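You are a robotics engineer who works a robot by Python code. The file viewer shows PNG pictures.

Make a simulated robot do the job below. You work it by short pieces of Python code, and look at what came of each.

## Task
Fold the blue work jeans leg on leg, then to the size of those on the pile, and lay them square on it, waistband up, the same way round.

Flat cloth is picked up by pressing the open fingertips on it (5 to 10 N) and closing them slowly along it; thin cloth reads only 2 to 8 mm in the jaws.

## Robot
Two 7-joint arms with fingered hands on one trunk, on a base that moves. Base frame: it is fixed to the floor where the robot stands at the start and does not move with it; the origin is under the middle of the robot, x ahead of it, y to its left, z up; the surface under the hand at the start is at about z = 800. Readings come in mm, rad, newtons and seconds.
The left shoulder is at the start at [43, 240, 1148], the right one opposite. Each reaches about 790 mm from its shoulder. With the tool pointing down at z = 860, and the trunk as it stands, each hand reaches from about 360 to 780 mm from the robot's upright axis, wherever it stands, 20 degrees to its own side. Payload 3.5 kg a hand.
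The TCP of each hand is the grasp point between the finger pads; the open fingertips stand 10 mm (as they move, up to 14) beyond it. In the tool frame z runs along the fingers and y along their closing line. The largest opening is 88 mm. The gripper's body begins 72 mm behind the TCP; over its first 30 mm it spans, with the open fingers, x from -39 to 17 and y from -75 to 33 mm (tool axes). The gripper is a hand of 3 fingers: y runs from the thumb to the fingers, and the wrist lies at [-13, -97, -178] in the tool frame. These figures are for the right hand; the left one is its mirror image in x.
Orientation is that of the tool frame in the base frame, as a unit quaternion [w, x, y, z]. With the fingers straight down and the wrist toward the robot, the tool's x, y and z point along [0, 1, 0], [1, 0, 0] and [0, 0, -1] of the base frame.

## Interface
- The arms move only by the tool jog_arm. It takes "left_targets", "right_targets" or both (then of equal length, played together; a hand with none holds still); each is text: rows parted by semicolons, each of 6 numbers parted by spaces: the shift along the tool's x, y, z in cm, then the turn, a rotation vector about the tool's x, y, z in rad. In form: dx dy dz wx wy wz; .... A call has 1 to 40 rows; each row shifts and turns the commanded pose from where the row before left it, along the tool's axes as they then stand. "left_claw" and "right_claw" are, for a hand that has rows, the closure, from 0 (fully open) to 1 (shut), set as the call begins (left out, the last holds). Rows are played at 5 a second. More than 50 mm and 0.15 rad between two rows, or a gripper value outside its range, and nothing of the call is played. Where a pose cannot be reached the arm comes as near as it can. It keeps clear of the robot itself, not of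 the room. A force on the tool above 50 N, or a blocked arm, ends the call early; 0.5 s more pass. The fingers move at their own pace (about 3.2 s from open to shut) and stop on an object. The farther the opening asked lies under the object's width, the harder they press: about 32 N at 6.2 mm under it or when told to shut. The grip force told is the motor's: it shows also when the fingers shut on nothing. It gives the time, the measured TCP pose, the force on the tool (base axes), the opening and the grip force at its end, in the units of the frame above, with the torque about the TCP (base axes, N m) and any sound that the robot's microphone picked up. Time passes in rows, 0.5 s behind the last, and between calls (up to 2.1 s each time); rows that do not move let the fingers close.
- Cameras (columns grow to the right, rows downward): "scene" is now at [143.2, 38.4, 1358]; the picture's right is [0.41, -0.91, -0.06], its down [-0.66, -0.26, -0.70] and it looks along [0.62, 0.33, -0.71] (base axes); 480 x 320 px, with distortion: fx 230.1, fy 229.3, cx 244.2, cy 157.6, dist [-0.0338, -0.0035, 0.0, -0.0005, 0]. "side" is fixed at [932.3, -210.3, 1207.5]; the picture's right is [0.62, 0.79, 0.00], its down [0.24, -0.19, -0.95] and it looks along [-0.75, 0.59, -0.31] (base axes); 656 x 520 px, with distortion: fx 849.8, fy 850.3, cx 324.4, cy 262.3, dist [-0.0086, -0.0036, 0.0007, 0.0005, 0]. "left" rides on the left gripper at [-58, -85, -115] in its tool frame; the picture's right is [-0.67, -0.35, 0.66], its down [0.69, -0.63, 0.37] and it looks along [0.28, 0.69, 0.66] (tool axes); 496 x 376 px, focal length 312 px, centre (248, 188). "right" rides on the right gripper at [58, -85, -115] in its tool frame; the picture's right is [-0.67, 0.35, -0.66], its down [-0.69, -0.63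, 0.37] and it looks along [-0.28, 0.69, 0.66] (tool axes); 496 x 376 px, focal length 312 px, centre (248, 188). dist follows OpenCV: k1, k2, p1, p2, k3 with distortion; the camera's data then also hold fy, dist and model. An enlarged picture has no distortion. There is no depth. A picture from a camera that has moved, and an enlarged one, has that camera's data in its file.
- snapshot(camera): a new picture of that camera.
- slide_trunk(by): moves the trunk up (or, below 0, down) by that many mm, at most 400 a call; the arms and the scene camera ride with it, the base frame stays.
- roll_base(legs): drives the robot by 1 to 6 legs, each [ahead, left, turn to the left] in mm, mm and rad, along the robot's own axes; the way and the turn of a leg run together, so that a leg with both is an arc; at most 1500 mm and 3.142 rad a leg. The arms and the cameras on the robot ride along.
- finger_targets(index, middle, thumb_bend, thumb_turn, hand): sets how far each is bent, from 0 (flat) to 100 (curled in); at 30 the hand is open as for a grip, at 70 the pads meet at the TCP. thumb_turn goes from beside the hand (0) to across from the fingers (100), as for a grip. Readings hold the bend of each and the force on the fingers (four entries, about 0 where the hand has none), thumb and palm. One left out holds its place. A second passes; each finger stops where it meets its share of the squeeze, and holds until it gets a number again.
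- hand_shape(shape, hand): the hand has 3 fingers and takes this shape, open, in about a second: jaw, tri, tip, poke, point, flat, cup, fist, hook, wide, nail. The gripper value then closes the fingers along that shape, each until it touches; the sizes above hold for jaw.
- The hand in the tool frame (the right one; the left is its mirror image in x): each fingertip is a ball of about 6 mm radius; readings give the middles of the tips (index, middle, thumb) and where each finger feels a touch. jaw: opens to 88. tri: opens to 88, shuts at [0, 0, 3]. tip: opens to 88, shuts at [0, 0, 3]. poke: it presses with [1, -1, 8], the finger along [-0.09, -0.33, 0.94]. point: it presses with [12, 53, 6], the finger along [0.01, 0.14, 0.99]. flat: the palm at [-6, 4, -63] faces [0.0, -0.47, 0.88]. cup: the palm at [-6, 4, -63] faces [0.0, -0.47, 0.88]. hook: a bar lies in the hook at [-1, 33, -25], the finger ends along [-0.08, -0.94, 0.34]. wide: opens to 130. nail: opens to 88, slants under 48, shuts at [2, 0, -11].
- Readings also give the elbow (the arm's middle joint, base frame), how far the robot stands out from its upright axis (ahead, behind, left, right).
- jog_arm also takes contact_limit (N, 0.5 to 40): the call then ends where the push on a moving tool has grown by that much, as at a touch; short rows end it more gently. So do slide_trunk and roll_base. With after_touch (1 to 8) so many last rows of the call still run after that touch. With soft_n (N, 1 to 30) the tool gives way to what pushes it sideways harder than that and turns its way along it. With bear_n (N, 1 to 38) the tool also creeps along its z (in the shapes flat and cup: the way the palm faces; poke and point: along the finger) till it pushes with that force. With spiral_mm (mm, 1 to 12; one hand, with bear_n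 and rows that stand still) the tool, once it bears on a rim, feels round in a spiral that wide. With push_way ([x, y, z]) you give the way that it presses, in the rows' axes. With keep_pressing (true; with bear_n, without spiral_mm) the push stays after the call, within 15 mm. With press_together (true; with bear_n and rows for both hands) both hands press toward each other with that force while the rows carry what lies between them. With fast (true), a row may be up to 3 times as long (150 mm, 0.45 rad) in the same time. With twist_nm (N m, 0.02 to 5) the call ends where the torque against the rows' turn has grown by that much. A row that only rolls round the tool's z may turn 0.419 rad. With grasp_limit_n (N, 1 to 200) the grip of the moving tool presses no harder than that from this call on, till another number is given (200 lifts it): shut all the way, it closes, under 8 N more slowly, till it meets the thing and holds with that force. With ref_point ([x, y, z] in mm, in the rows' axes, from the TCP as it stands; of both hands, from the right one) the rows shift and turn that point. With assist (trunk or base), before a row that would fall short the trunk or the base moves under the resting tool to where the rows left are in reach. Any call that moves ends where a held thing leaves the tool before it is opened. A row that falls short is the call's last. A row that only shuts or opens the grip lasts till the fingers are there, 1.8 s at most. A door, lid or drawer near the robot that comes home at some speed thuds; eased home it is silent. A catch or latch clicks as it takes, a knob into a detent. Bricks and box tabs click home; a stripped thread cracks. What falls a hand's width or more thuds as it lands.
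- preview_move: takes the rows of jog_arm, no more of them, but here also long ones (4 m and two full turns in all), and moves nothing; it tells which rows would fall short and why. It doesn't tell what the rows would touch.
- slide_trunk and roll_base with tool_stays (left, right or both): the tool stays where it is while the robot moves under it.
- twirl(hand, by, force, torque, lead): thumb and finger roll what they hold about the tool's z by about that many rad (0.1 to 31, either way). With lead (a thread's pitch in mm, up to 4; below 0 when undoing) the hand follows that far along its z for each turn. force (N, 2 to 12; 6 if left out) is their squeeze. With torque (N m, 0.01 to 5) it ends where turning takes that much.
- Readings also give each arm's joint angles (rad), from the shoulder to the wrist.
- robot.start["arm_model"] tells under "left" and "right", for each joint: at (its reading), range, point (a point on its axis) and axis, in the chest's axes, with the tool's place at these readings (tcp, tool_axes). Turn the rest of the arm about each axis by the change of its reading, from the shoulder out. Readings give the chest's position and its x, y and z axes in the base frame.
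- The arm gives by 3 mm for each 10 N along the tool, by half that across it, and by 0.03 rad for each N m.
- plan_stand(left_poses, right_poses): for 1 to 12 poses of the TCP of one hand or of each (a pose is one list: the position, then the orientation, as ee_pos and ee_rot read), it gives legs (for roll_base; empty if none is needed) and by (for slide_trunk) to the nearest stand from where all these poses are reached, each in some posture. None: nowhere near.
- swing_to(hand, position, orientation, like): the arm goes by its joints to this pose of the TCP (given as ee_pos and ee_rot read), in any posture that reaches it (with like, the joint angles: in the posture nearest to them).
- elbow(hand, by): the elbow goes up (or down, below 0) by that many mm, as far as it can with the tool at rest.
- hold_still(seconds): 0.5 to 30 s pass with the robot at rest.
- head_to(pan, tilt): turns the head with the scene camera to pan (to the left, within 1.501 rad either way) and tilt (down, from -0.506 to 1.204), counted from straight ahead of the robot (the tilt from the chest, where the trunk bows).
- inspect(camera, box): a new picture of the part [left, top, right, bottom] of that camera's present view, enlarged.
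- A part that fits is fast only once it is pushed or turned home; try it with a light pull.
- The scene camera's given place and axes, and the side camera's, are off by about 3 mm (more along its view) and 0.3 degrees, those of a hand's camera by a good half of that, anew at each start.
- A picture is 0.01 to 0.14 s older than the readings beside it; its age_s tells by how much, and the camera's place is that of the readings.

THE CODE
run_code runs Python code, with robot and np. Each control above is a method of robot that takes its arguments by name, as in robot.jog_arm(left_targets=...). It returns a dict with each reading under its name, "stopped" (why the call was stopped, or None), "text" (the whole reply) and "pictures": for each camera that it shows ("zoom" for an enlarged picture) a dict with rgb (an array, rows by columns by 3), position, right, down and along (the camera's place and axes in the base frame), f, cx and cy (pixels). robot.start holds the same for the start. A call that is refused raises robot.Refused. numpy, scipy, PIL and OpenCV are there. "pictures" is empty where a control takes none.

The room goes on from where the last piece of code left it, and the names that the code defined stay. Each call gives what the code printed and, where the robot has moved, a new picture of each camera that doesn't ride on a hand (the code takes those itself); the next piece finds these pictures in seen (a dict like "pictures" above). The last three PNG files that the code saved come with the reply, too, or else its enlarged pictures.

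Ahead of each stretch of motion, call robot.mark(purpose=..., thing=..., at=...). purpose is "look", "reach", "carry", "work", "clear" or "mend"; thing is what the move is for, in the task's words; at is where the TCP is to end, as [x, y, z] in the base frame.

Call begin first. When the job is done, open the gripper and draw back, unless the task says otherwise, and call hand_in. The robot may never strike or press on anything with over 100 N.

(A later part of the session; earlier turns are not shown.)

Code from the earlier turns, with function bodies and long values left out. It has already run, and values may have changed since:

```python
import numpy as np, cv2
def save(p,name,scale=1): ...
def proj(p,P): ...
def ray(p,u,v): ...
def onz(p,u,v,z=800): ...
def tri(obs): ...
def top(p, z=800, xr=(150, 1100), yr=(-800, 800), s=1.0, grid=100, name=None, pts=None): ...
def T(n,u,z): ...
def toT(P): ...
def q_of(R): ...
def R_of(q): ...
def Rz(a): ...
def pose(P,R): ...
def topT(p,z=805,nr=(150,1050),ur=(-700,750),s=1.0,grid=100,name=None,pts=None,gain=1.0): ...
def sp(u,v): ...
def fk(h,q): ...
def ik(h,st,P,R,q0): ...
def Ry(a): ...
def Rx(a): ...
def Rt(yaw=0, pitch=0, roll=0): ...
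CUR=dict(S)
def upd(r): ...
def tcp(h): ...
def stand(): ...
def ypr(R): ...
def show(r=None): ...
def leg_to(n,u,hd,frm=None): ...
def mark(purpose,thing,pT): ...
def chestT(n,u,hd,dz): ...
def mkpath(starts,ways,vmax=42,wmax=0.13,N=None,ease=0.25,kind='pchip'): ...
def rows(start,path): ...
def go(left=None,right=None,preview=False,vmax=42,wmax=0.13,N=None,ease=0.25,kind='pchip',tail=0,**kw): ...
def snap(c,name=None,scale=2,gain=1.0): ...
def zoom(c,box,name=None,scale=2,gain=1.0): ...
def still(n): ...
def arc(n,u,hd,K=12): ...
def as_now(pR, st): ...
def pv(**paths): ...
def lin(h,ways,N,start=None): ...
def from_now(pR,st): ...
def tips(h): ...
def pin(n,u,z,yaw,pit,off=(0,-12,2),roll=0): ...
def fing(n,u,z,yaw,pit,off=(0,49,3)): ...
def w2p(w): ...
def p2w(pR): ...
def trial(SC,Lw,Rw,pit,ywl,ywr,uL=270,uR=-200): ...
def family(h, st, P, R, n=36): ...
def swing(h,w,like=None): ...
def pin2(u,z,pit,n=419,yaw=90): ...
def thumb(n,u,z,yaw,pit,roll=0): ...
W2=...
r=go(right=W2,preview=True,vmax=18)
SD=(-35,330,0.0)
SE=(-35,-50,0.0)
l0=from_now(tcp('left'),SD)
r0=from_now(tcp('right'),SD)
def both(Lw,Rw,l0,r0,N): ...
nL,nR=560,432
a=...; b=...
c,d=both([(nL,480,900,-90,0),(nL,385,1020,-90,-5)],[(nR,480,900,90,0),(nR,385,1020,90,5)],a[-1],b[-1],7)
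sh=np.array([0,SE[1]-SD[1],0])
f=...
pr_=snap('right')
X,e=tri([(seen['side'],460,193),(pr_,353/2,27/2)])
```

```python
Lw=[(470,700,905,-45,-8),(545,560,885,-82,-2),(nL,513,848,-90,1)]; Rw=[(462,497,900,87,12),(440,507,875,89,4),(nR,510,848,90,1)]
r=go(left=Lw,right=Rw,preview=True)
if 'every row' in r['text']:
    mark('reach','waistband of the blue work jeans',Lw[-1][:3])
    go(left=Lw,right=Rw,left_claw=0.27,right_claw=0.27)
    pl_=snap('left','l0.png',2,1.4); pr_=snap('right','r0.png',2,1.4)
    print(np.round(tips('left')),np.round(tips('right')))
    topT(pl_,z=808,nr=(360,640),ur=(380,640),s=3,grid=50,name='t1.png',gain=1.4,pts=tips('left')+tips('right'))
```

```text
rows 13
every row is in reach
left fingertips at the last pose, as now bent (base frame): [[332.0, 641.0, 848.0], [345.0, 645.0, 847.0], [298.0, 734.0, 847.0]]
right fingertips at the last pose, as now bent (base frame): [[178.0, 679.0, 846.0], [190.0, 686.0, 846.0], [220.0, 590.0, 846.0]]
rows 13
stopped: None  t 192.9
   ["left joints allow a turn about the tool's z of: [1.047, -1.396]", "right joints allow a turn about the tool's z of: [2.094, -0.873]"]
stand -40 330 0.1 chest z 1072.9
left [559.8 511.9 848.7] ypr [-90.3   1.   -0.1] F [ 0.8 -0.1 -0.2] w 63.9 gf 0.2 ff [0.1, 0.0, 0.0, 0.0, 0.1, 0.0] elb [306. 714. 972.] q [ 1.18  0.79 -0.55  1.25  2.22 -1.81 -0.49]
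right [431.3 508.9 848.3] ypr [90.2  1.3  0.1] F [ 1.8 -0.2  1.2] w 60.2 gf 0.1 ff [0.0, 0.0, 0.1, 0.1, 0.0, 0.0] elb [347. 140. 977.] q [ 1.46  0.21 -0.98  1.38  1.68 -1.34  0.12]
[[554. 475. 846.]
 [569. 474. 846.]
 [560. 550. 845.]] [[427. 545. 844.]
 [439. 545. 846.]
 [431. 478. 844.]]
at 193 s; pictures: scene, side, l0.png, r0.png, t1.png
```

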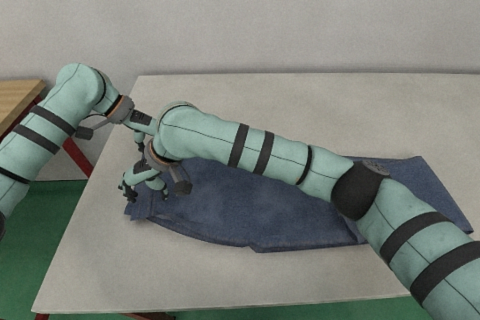

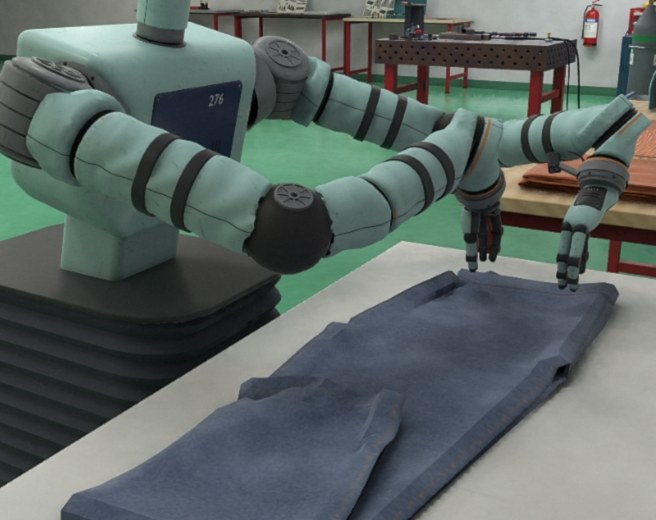

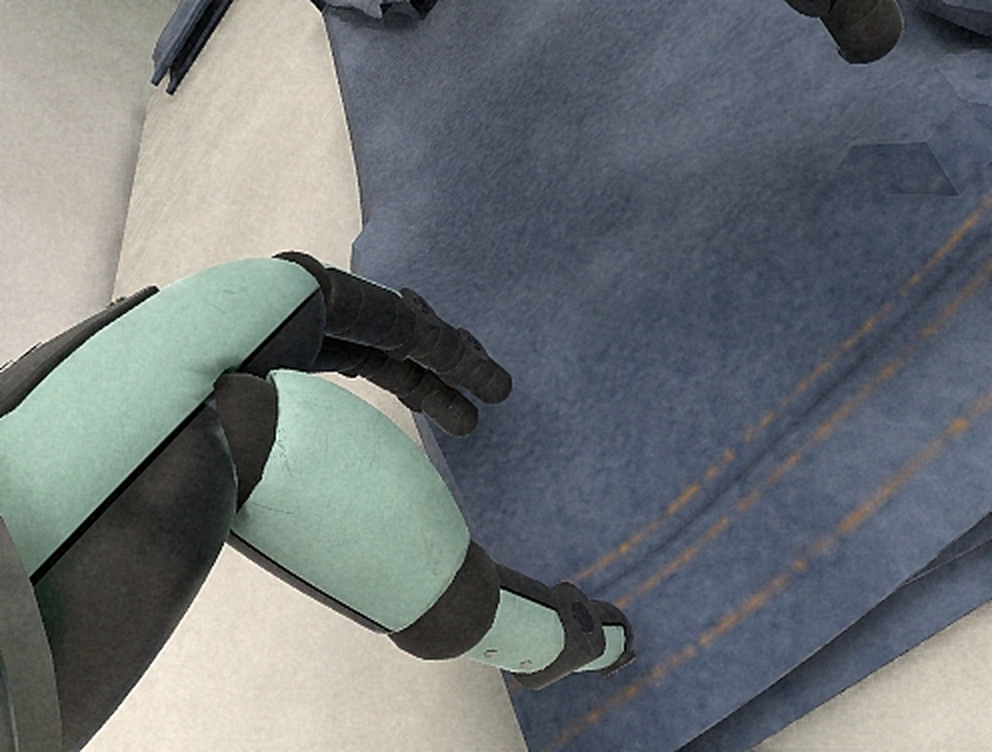

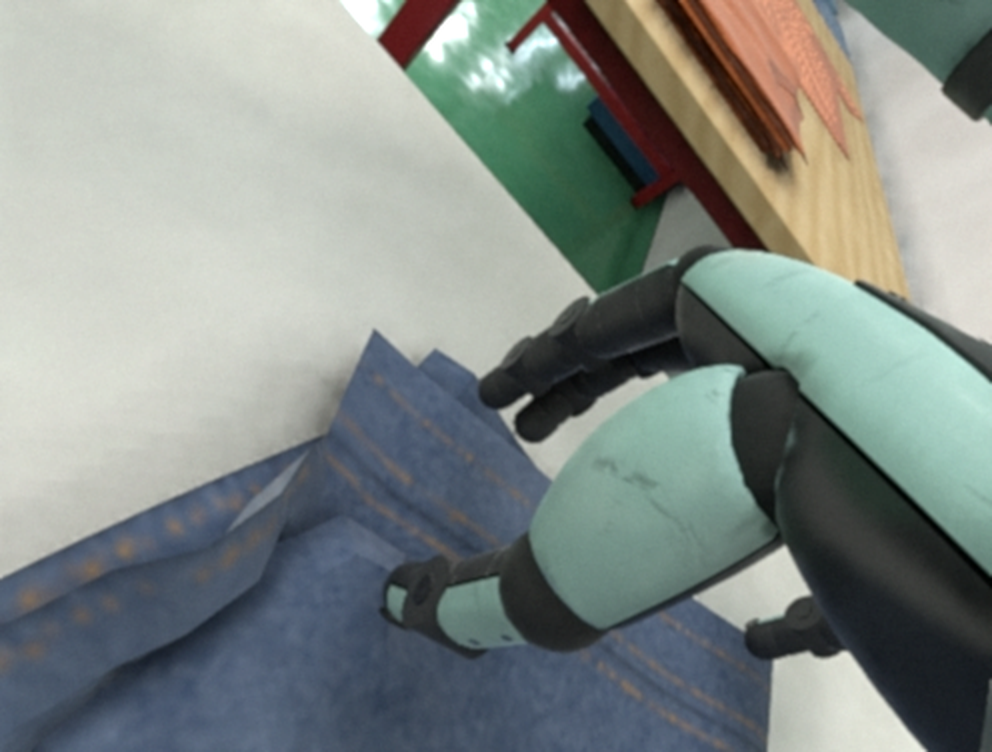

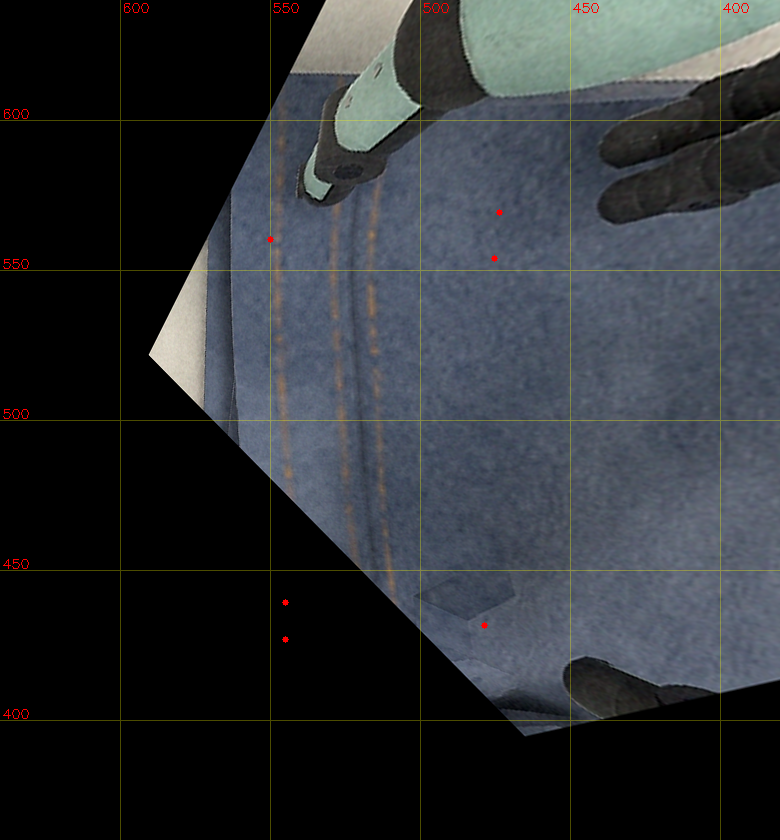

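```python
mark('reach','waistband of the blue work jeans',(560,512,814))
a=lin('left',[(560,512,832,-90,1),(560,512,819,-90,1)],3); b=lin('right',[(435,509,832,90,1),(436,509,819,90,1)],3)
show(robot.jog_arm(left_targets=rows(tcp('left'),a)+'; '+still(8),right_targets=rows(tcp('right'),b)+'; '+still(8),bear_n=9))
print(np.round(tips('left')),np.round(tips('right')))
```

```text
stopped: None  t 195.6
   ["left joints allow a turn about the tool's z of: [1.047, -1.396]", "right joints allow a turn about the tool's z of: [1.92, -0.873]"]
stand -40 330 0.1 chest z 1073.2
left [558.9 511.  814.4] ypr [-89.8   0.6   0.1] F [ 0.8  0.  10.4] w 66.1 gf 0.1 ff [0.1, 0.1, 0.1, 0.0, 0.0, 0.0] elb [302. 708. 955.] q [ 1.13  0.75 -0.55  1.22  2.14 -1.76 -0.56]
right [435.3 510.1 815.4] ypr [89.7  1.2  0. ] F [1.9 1.2 9.1] w 41.3 gf 0.7 ff [0.1, 0.0, 0.0, 0.0, 0.0, 0.1] elb [340. 144. 960.] q [ 1.41  0.18 -0.99  1.31  1.63 -1.29  0.04]
[[554. 473. 812.]
 [568. 473. 812.]
 [558. 550. 812.]] [[430. 537. 813.]
 [446. 538. 813.]
 [435. 484. 812.]]
at 196 s; pictures: scene, side
```

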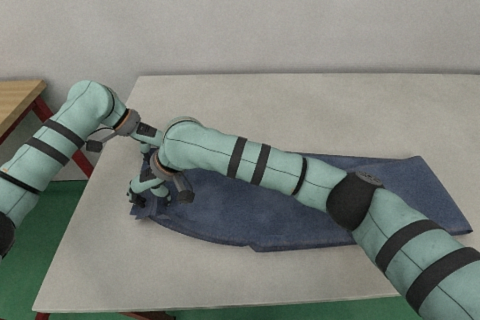

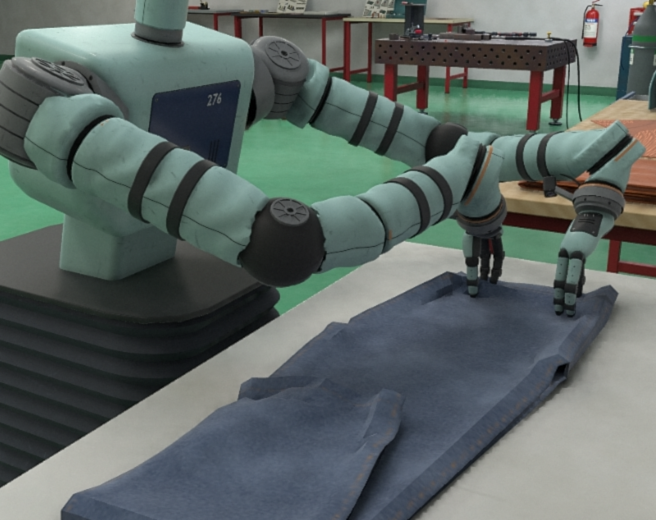

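```python
pr_=snap('right','r0.png',2,1.4); pl_=snap('left','l0.png',2,1.4); zoom('side',[420,230,640,350],'z1.png',1.8,1.2)
print(CUR['right_bend'],CUR['right_fingertips'],CUR['right_shape'],CUR['left_bend'],CUR['left_fingertips'])
```

```text
[51.0, 50.0, 54.0, 100.0] [[5.5, 27.0, 2.8], [-10.8, 28.1, 3.2], [0.1, -25.9, 3.3]] jaw [41.0, 41.0, 39.0, 99.0] [[-5.5, 37.6, 2.9], [9.4, 38.2, 3.3], [-0.4, -39.0, 2.0]]
at 196 s; pictures: r0.png, l0.png, z1.png
```

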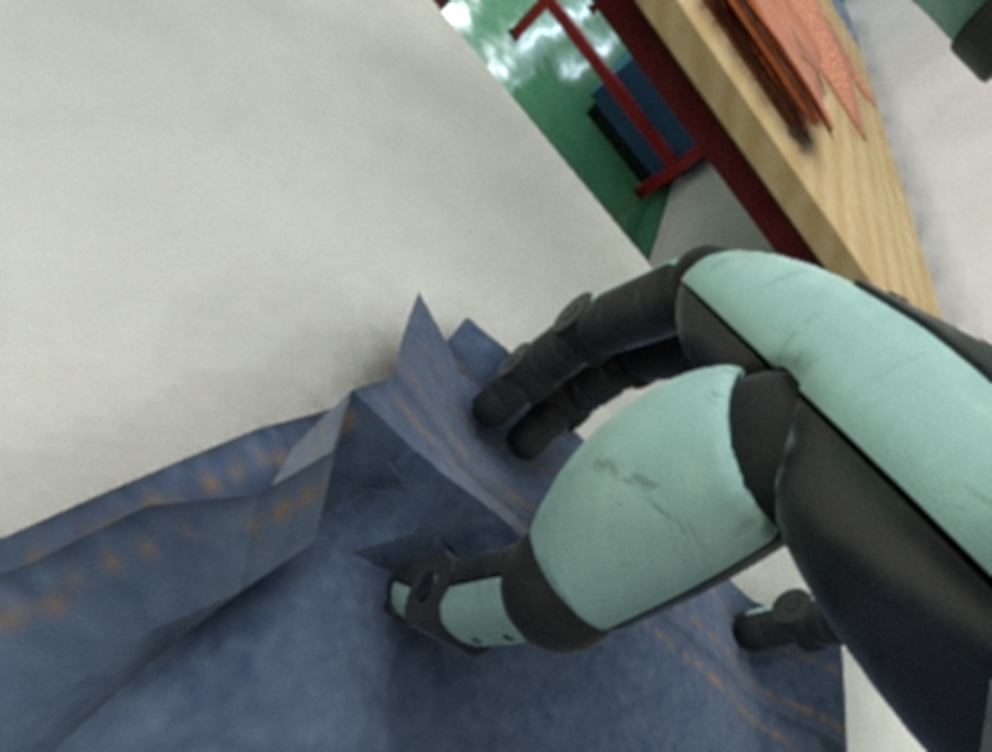

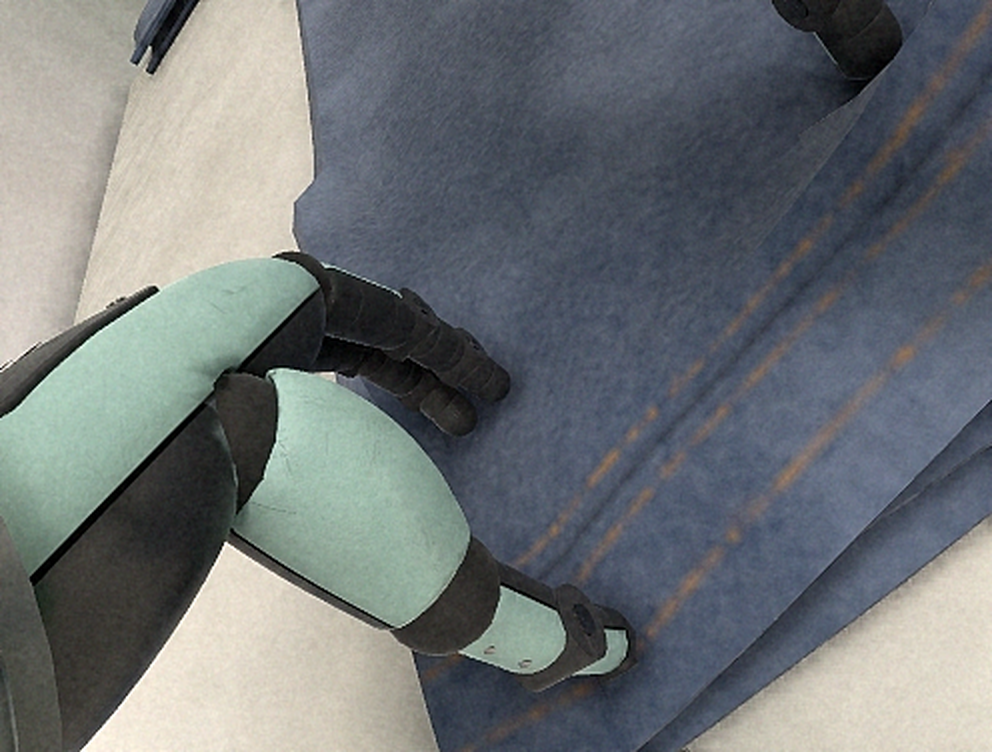

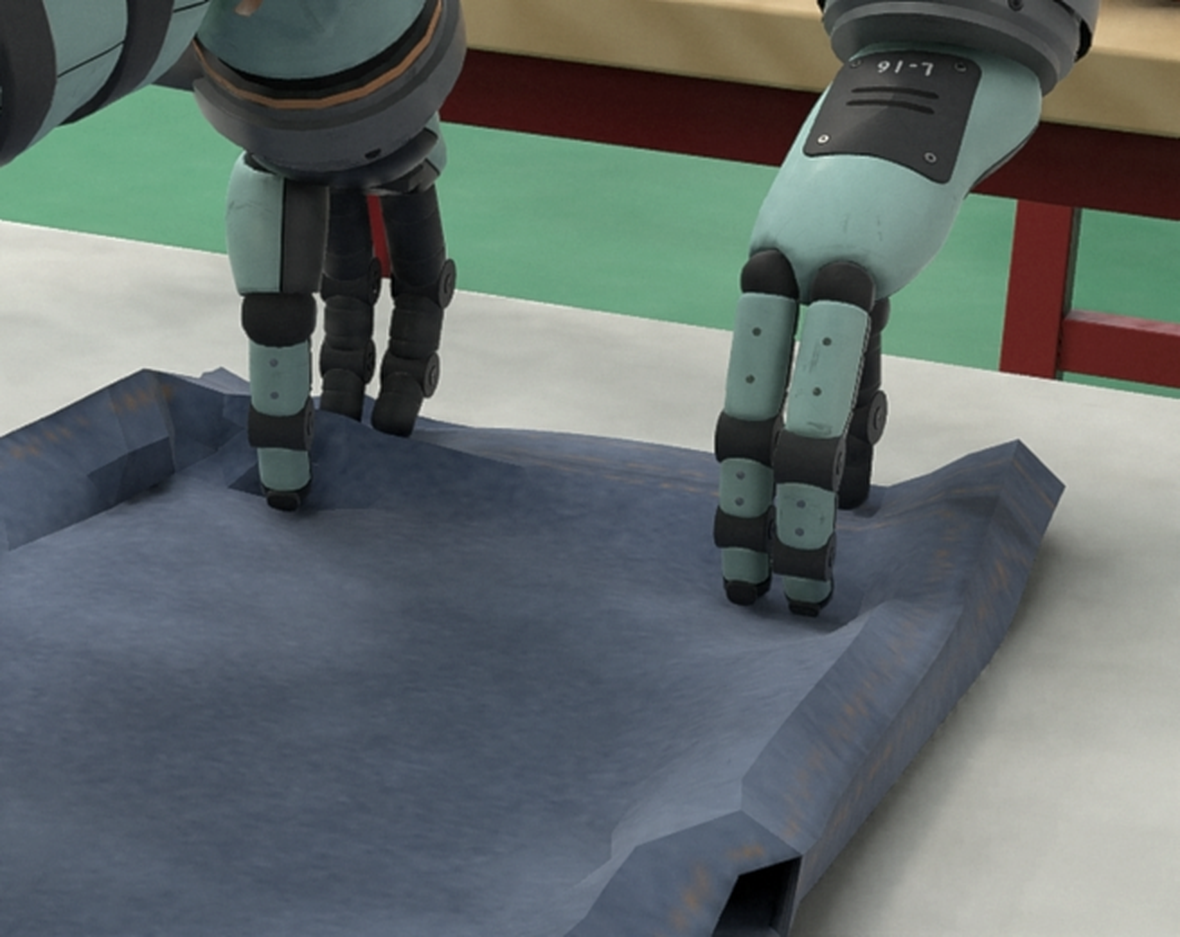

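```python
mark('work','waistband of the blue work jeans',(559,511,814))
show(robot.jog_arm(left_targets=still(10),right_targets=still(10),bear_n=9,left_claw=1.0,right_claw=1.0,grasp_limit_n=22))
print(CUR['right_bend'],CUR['right_fingertips'],CUR['left_bend'],CUR['left_fingertips'])
pr_=snap('right','r0.png',2,1.4); pl_=snap('left','l0.png',2,1.4); zoom('side',[420,230,640,350],'z1.png',1.8,1.2)
```

```text
stopped: None  t 198.4
   ["left joints allow a turn about the tool's z of: [1.047, -1.396]", "right joints allow a turn about the tool's z of: [1.92, -0.873]"]
stand -40 329 0.1 chest z 1073.1
left [558.7 509.8 813.6] ypr [-89.8   1.    0.2] F [-1.9 -1.8  8.2] w 15.0 gf 22.0 ff [0.0, 0.1, 0.0, 0.0, 0.0, 0.0] elb [301. 707. 953.] q [ 1.13  0.75 -0.54  1.21  2.14 -1.76 -0.57]
right [435.5 508.1 816.1] ypr [89.7  0.9 -0.1] F [ 1.2 -1.9  9.2] w 8.2 gf 21.8 ff [0.0, 0.0, 0.1, 0.0, 0.1, 0.0] elb [340. 144. 961.] q [ 1.41  0.18 -1.    1.31  1.63 -1.3   0.05]
[70.0, 69.0, 65.0, 100.0] [[3.5, 6.9, 1.8], [-9.5, 8.8, 2.7], [-2.3, -7.7, 0.5]] [65.0, 65.0, 63.0, 100.0] [[-4.9, 12.0, 2.5], [10.1, 12.1, 2.5], [-1.8, -8.1, 0.1]]
at 198 s; pictures: scene, side, r0.png, l0.png, z1.png
```

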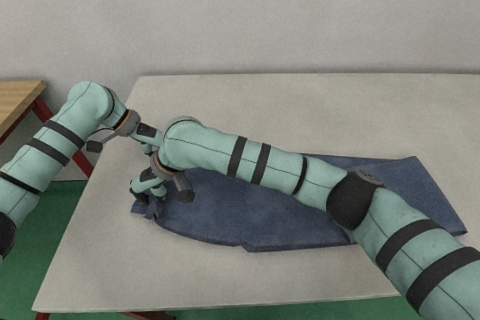

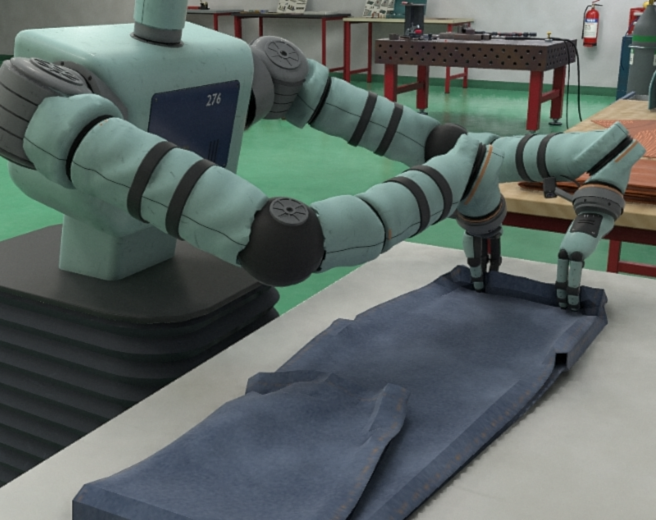

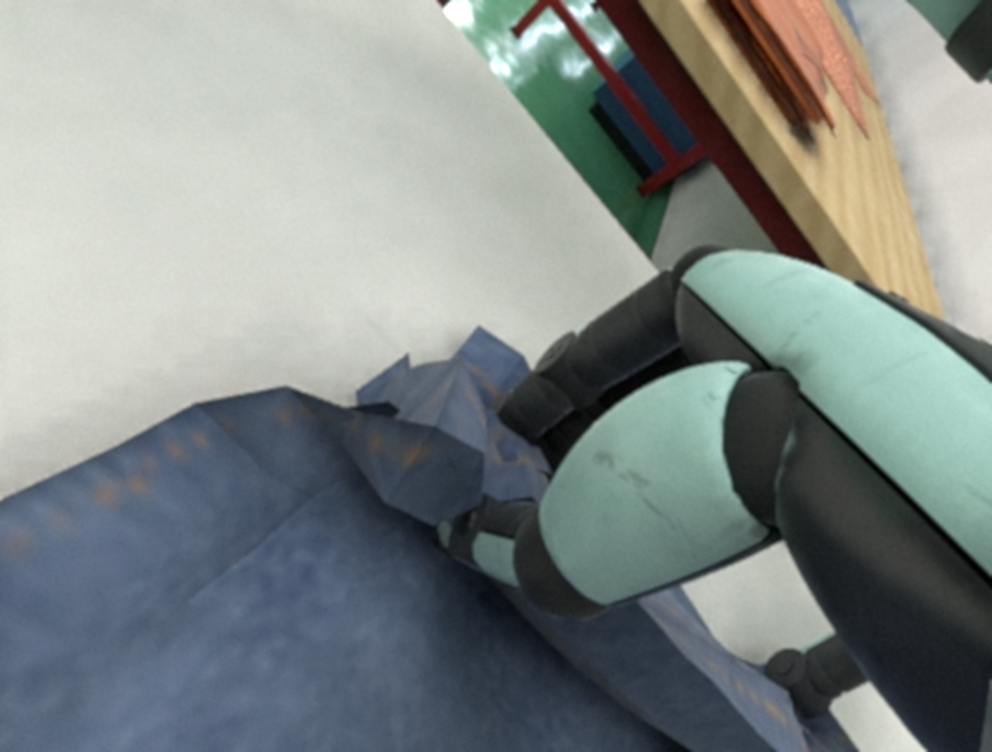

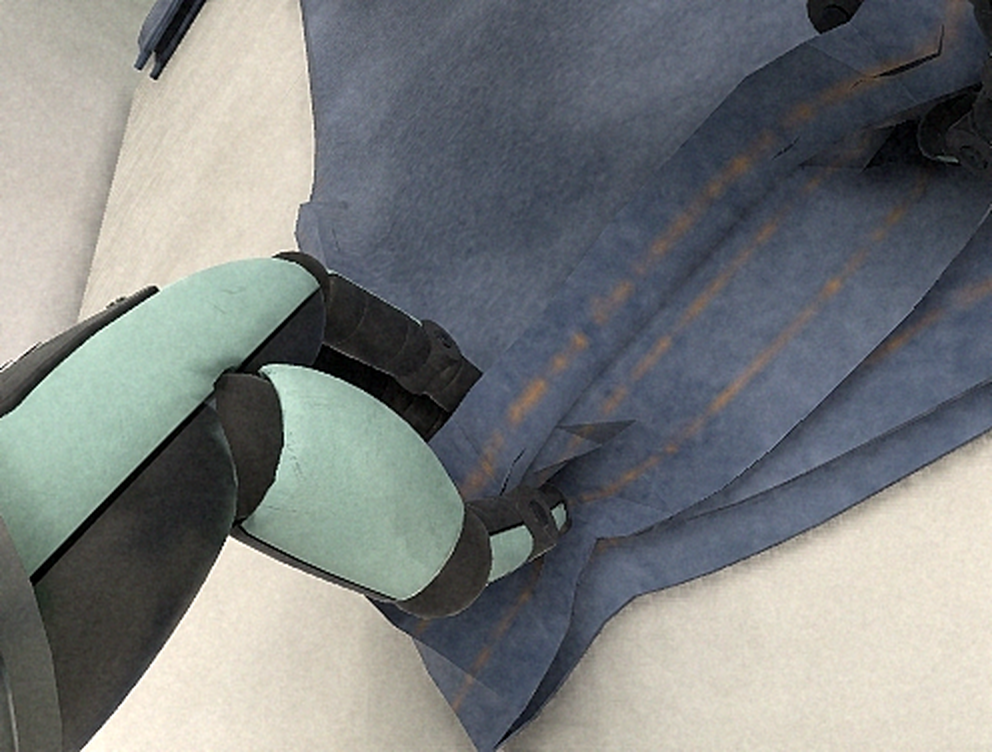

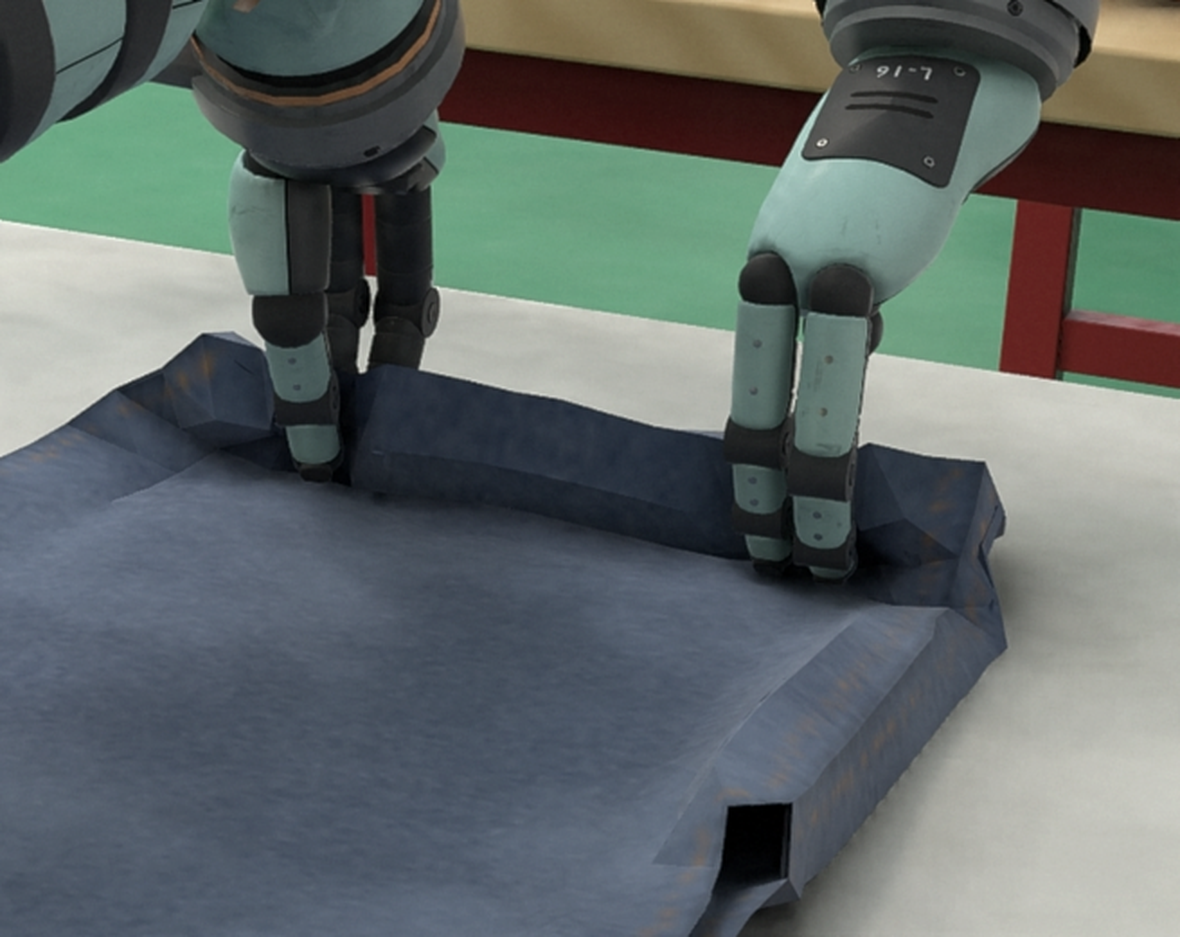

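```python
p=snap('scene'); topT(p,z=815,name='t0.png',gain=1.4,nr=(250,700),ur=(-300,650),s=1.5,grid=50)
nL,nR=559,436
Lw=[(nL,503,845,-90,1),(nL,462,930,-90,-2),(nL,392,1012,-90,-6)]; Rw=[(nR,502,847,90,1),(nR,461,932,90,3),(nR,391,1014,90,6)]
c,d=both(Lw,Rw,tcp('left'),tcp('right'),8)
SE=(stand()[0],-11,stand()[2]); sh=np.array([0,SE[1]-stand()[1],0])
e,f=both([(nL,-20,935,-90,-10),(nL,-70,850,-90,-10),(nL,-120,860,-90,25),(nL,-220,860,-90,30)],[(nR,-20,935,90,10),(nR,-70,850,90,10),(nR,-100,860,90,-20),(nR,-220,860,90,-24)],(c[-1][0]+sh,c[-1][1]),(d[-1][0]+sh,d[-1][1]),18)
pv(left=c+[as_now(x,SE) for x in e],right=d+[as_now(x,SE) for x in f])
mark('work','waist of the blue work jeans',Lw[-1][:3])
go(left=Lw,right=Rw,vmax=22)
print(CUR['right_bend'],CUR['right_fingertips'],CUR['left_bend'],CUR['left_fingertips'])
snap('side','sd.png',1.6,1.2); snap('left','l0.png',2,1.4)
```

```text
every row is in reach
rows 13
stopped: None  t 202.2
   ["left joints allow a turn about the tool's z of: [0.698, -1.222]", "right joints allow a turn about the tool's z of: [2.618, -1.047]"]
stand -40 329 0.1 chest z 1072.9
left [ 560.4  393.3 1007.9] ypr [-90.1  -5.9   0.1] F [-0.4  0.6 -2.1] w 1.2 gf 22.0 ff [0.0, 0.0, 0.1, 0.0, 0.1, 0.0] elb [ 360.  633. 1083.] q [ 1.66  0.66 -0.74  1.15  2.33 -1.97 -0.07]
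right [ 436.8  392.3 1009.7] ypr [90.1  5.7  0. ] F [ 0.7 -0.5 -1.6] w 3.4 gf 22.3 ff [0.0, 0.0, 0.0, 0.0, 0.1, 0.0] elb [ 360.   32. 1057.] q [ 1.59  0.62 -0.78  1.7   2.1  -1.54  0.25]
[70.0, 68.0, 68.0, 100.0] [[5.2, 5.7, 3.0], [-9.1, 8.2, 3.8], [-0.9, -8.0, 1.9]] [66.0, 70.0, 68.0, 99.0] [[-5.7, 8.9, 4.4], [9.9, 5.2, 3.7], [-5.0, -8.7, 2.5]]
at 202 s; pictures: scene, side, t0.png, sd.png, l0.png
```

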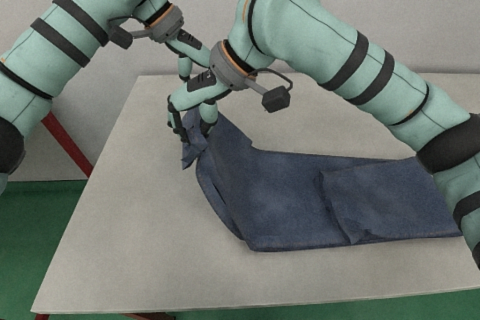

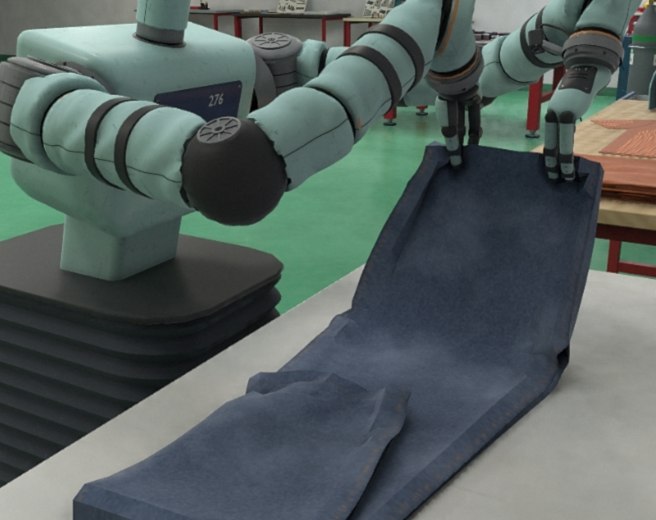

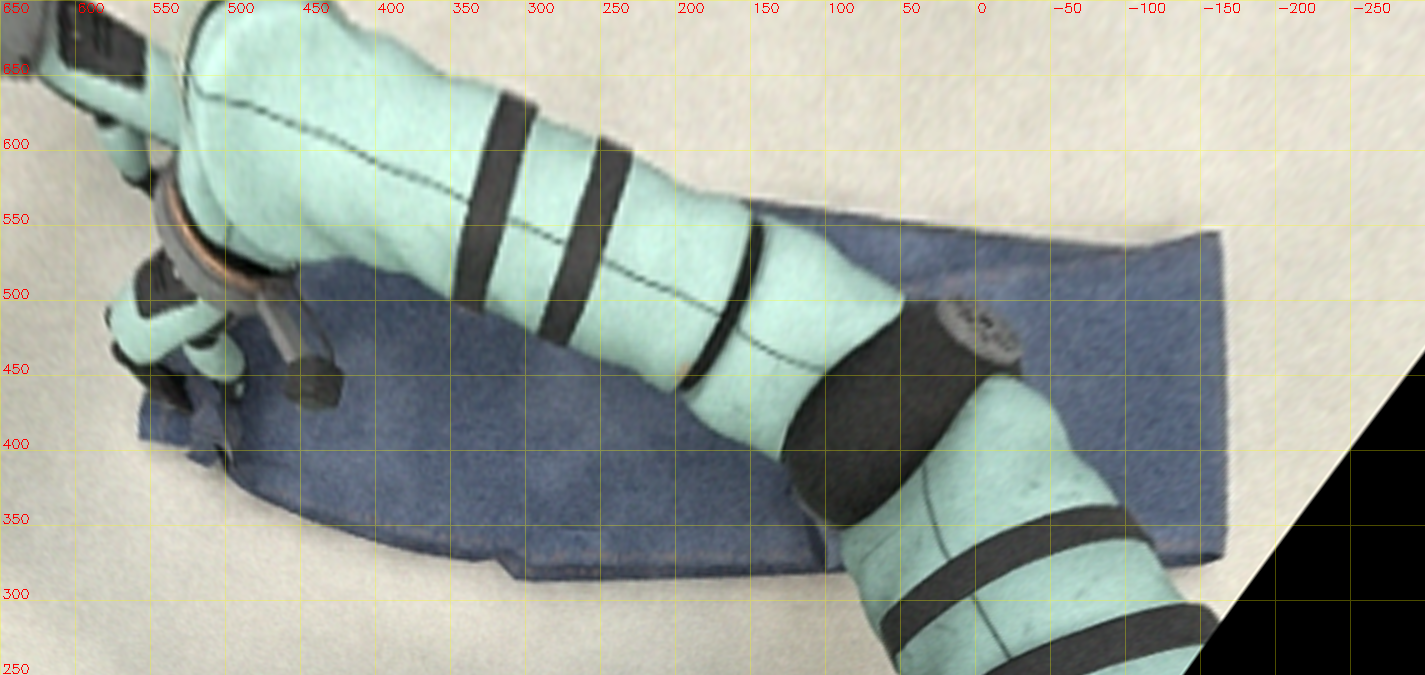

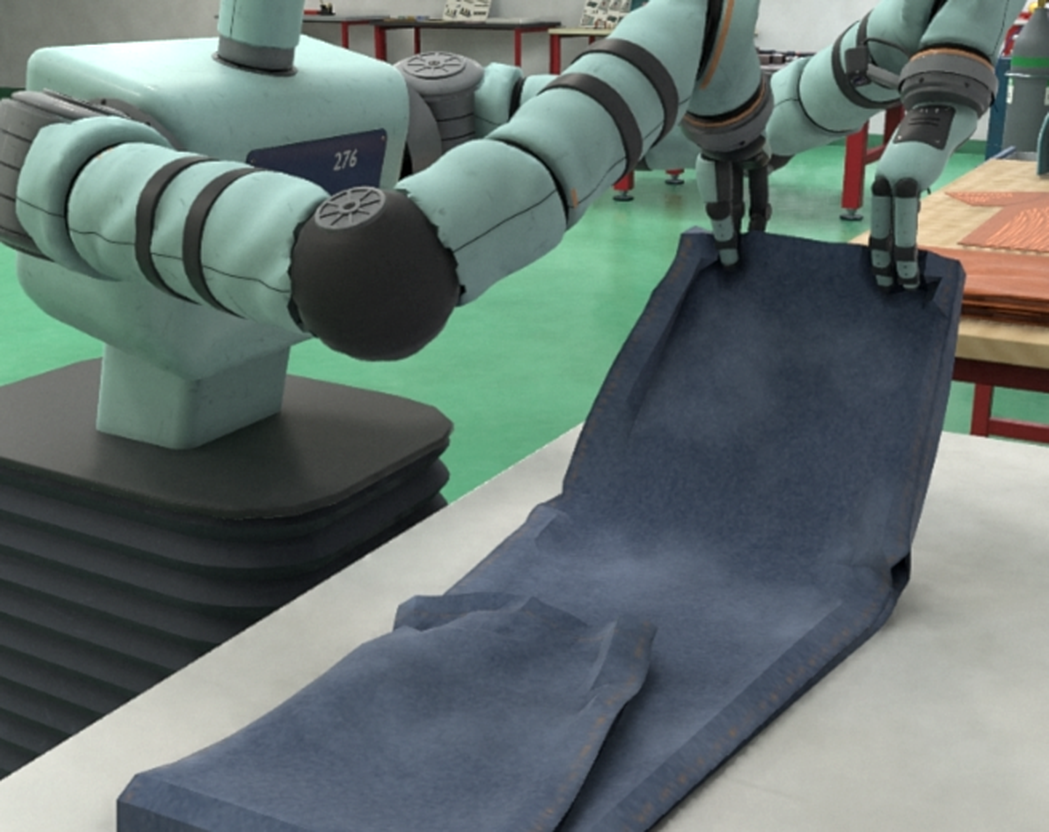

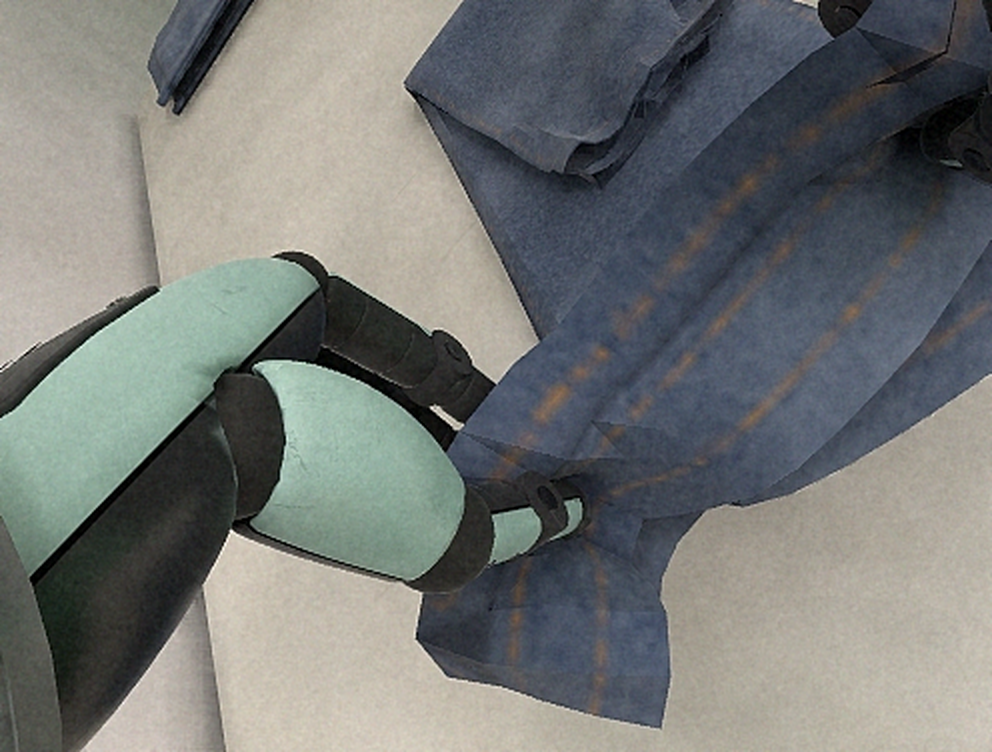

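```python
zoom('scene',[140,90,290,260],'z1.png',2.8,1.6); snap('right','r0.png',2,1.5)
```

```text
at 202 s; pictures: z1.png, r0.png
```

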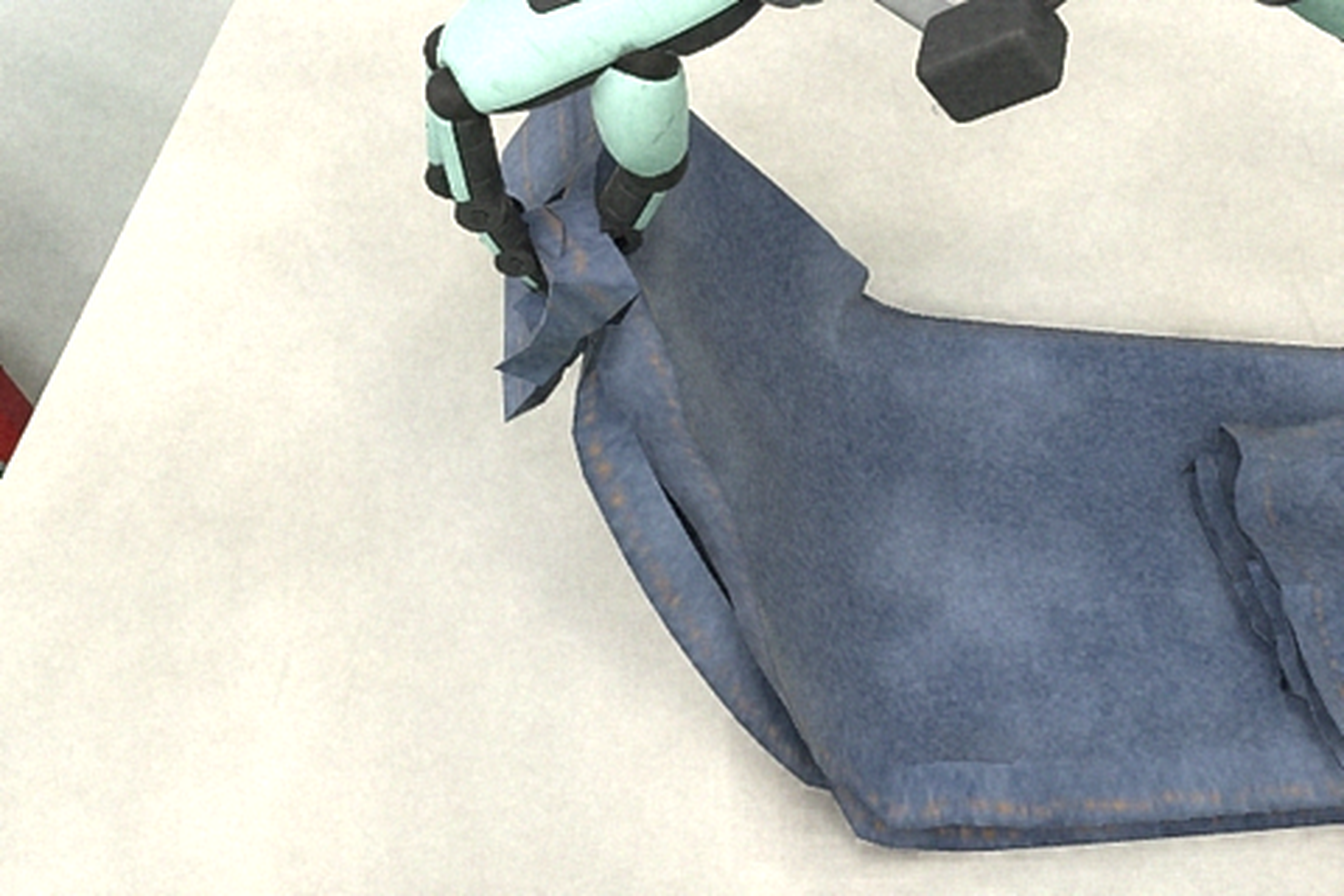

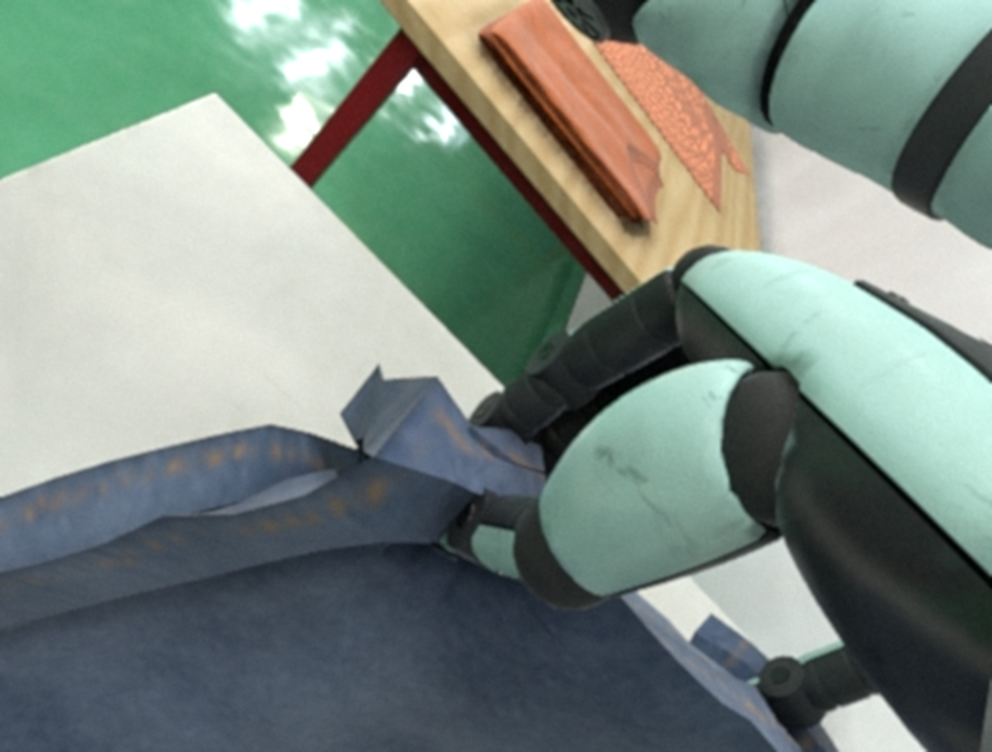

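```python
mark('work','waist of the blue work jeans',(560,53,1008))
show(robot.roll_base(legs=[leg_to(*SE)]))
print(CUR['right_bend'],CUR['right_fingertips'],CUR['left_bend'],CUR['left_fingertips'])
snap('side','sd.png',1.6,1.2); p=snap('scene','s1.png',2.5,1.4); topT(p,z=818,name='t0.png',gain=1.4,nr=(250,700),ur=(-300,400),s=1.8,grid=50)
```

```text
stopped: None  t 204.8
stand -39 -9 -0.2 chest z 1072.9
left [ 559.9   50.9 1007.7] ypr [-90.4  -5.8   0.1] F [-1.4  0.5 -0.1] w 1.0 gf 21.7 ff [0.0, 0.1, 0.1, 0.0, 0.0, 0.0] elb [ 360.  290. 1084.] q [ 1.66  0.66 -0.74  1.15  2.33 -1.97 -0.07]
right [ 436.3   50.6 1009.3] ypr [89.9  5.7  0. ] F [ 1.  -0.8 -0.7] w 3.4 gf 22.2 ff [0.0, 0.0, 0.0, 0.1, 0.0, 0.0] elb [ 359. -311. 1056.] q [ 1.59  0.62 -0.78  1.7   2.1  -1.54  0.25]
[70.0, 68.0, 68.0, 100.0] [[5.2, 5.7, 3.0], [-9.1, 8.2, 3.8], [-0.9, -8.0, 1.9]] [66.0, 70.0, 68.0, 98.0] [[-6.7, 8.5, 3.7], [9.9, 5.2, 3.7], [-5.6, -9.0, 2.7]]
at 206 s; pictures: scene, side, sd.png, s1.png, t0.png
```

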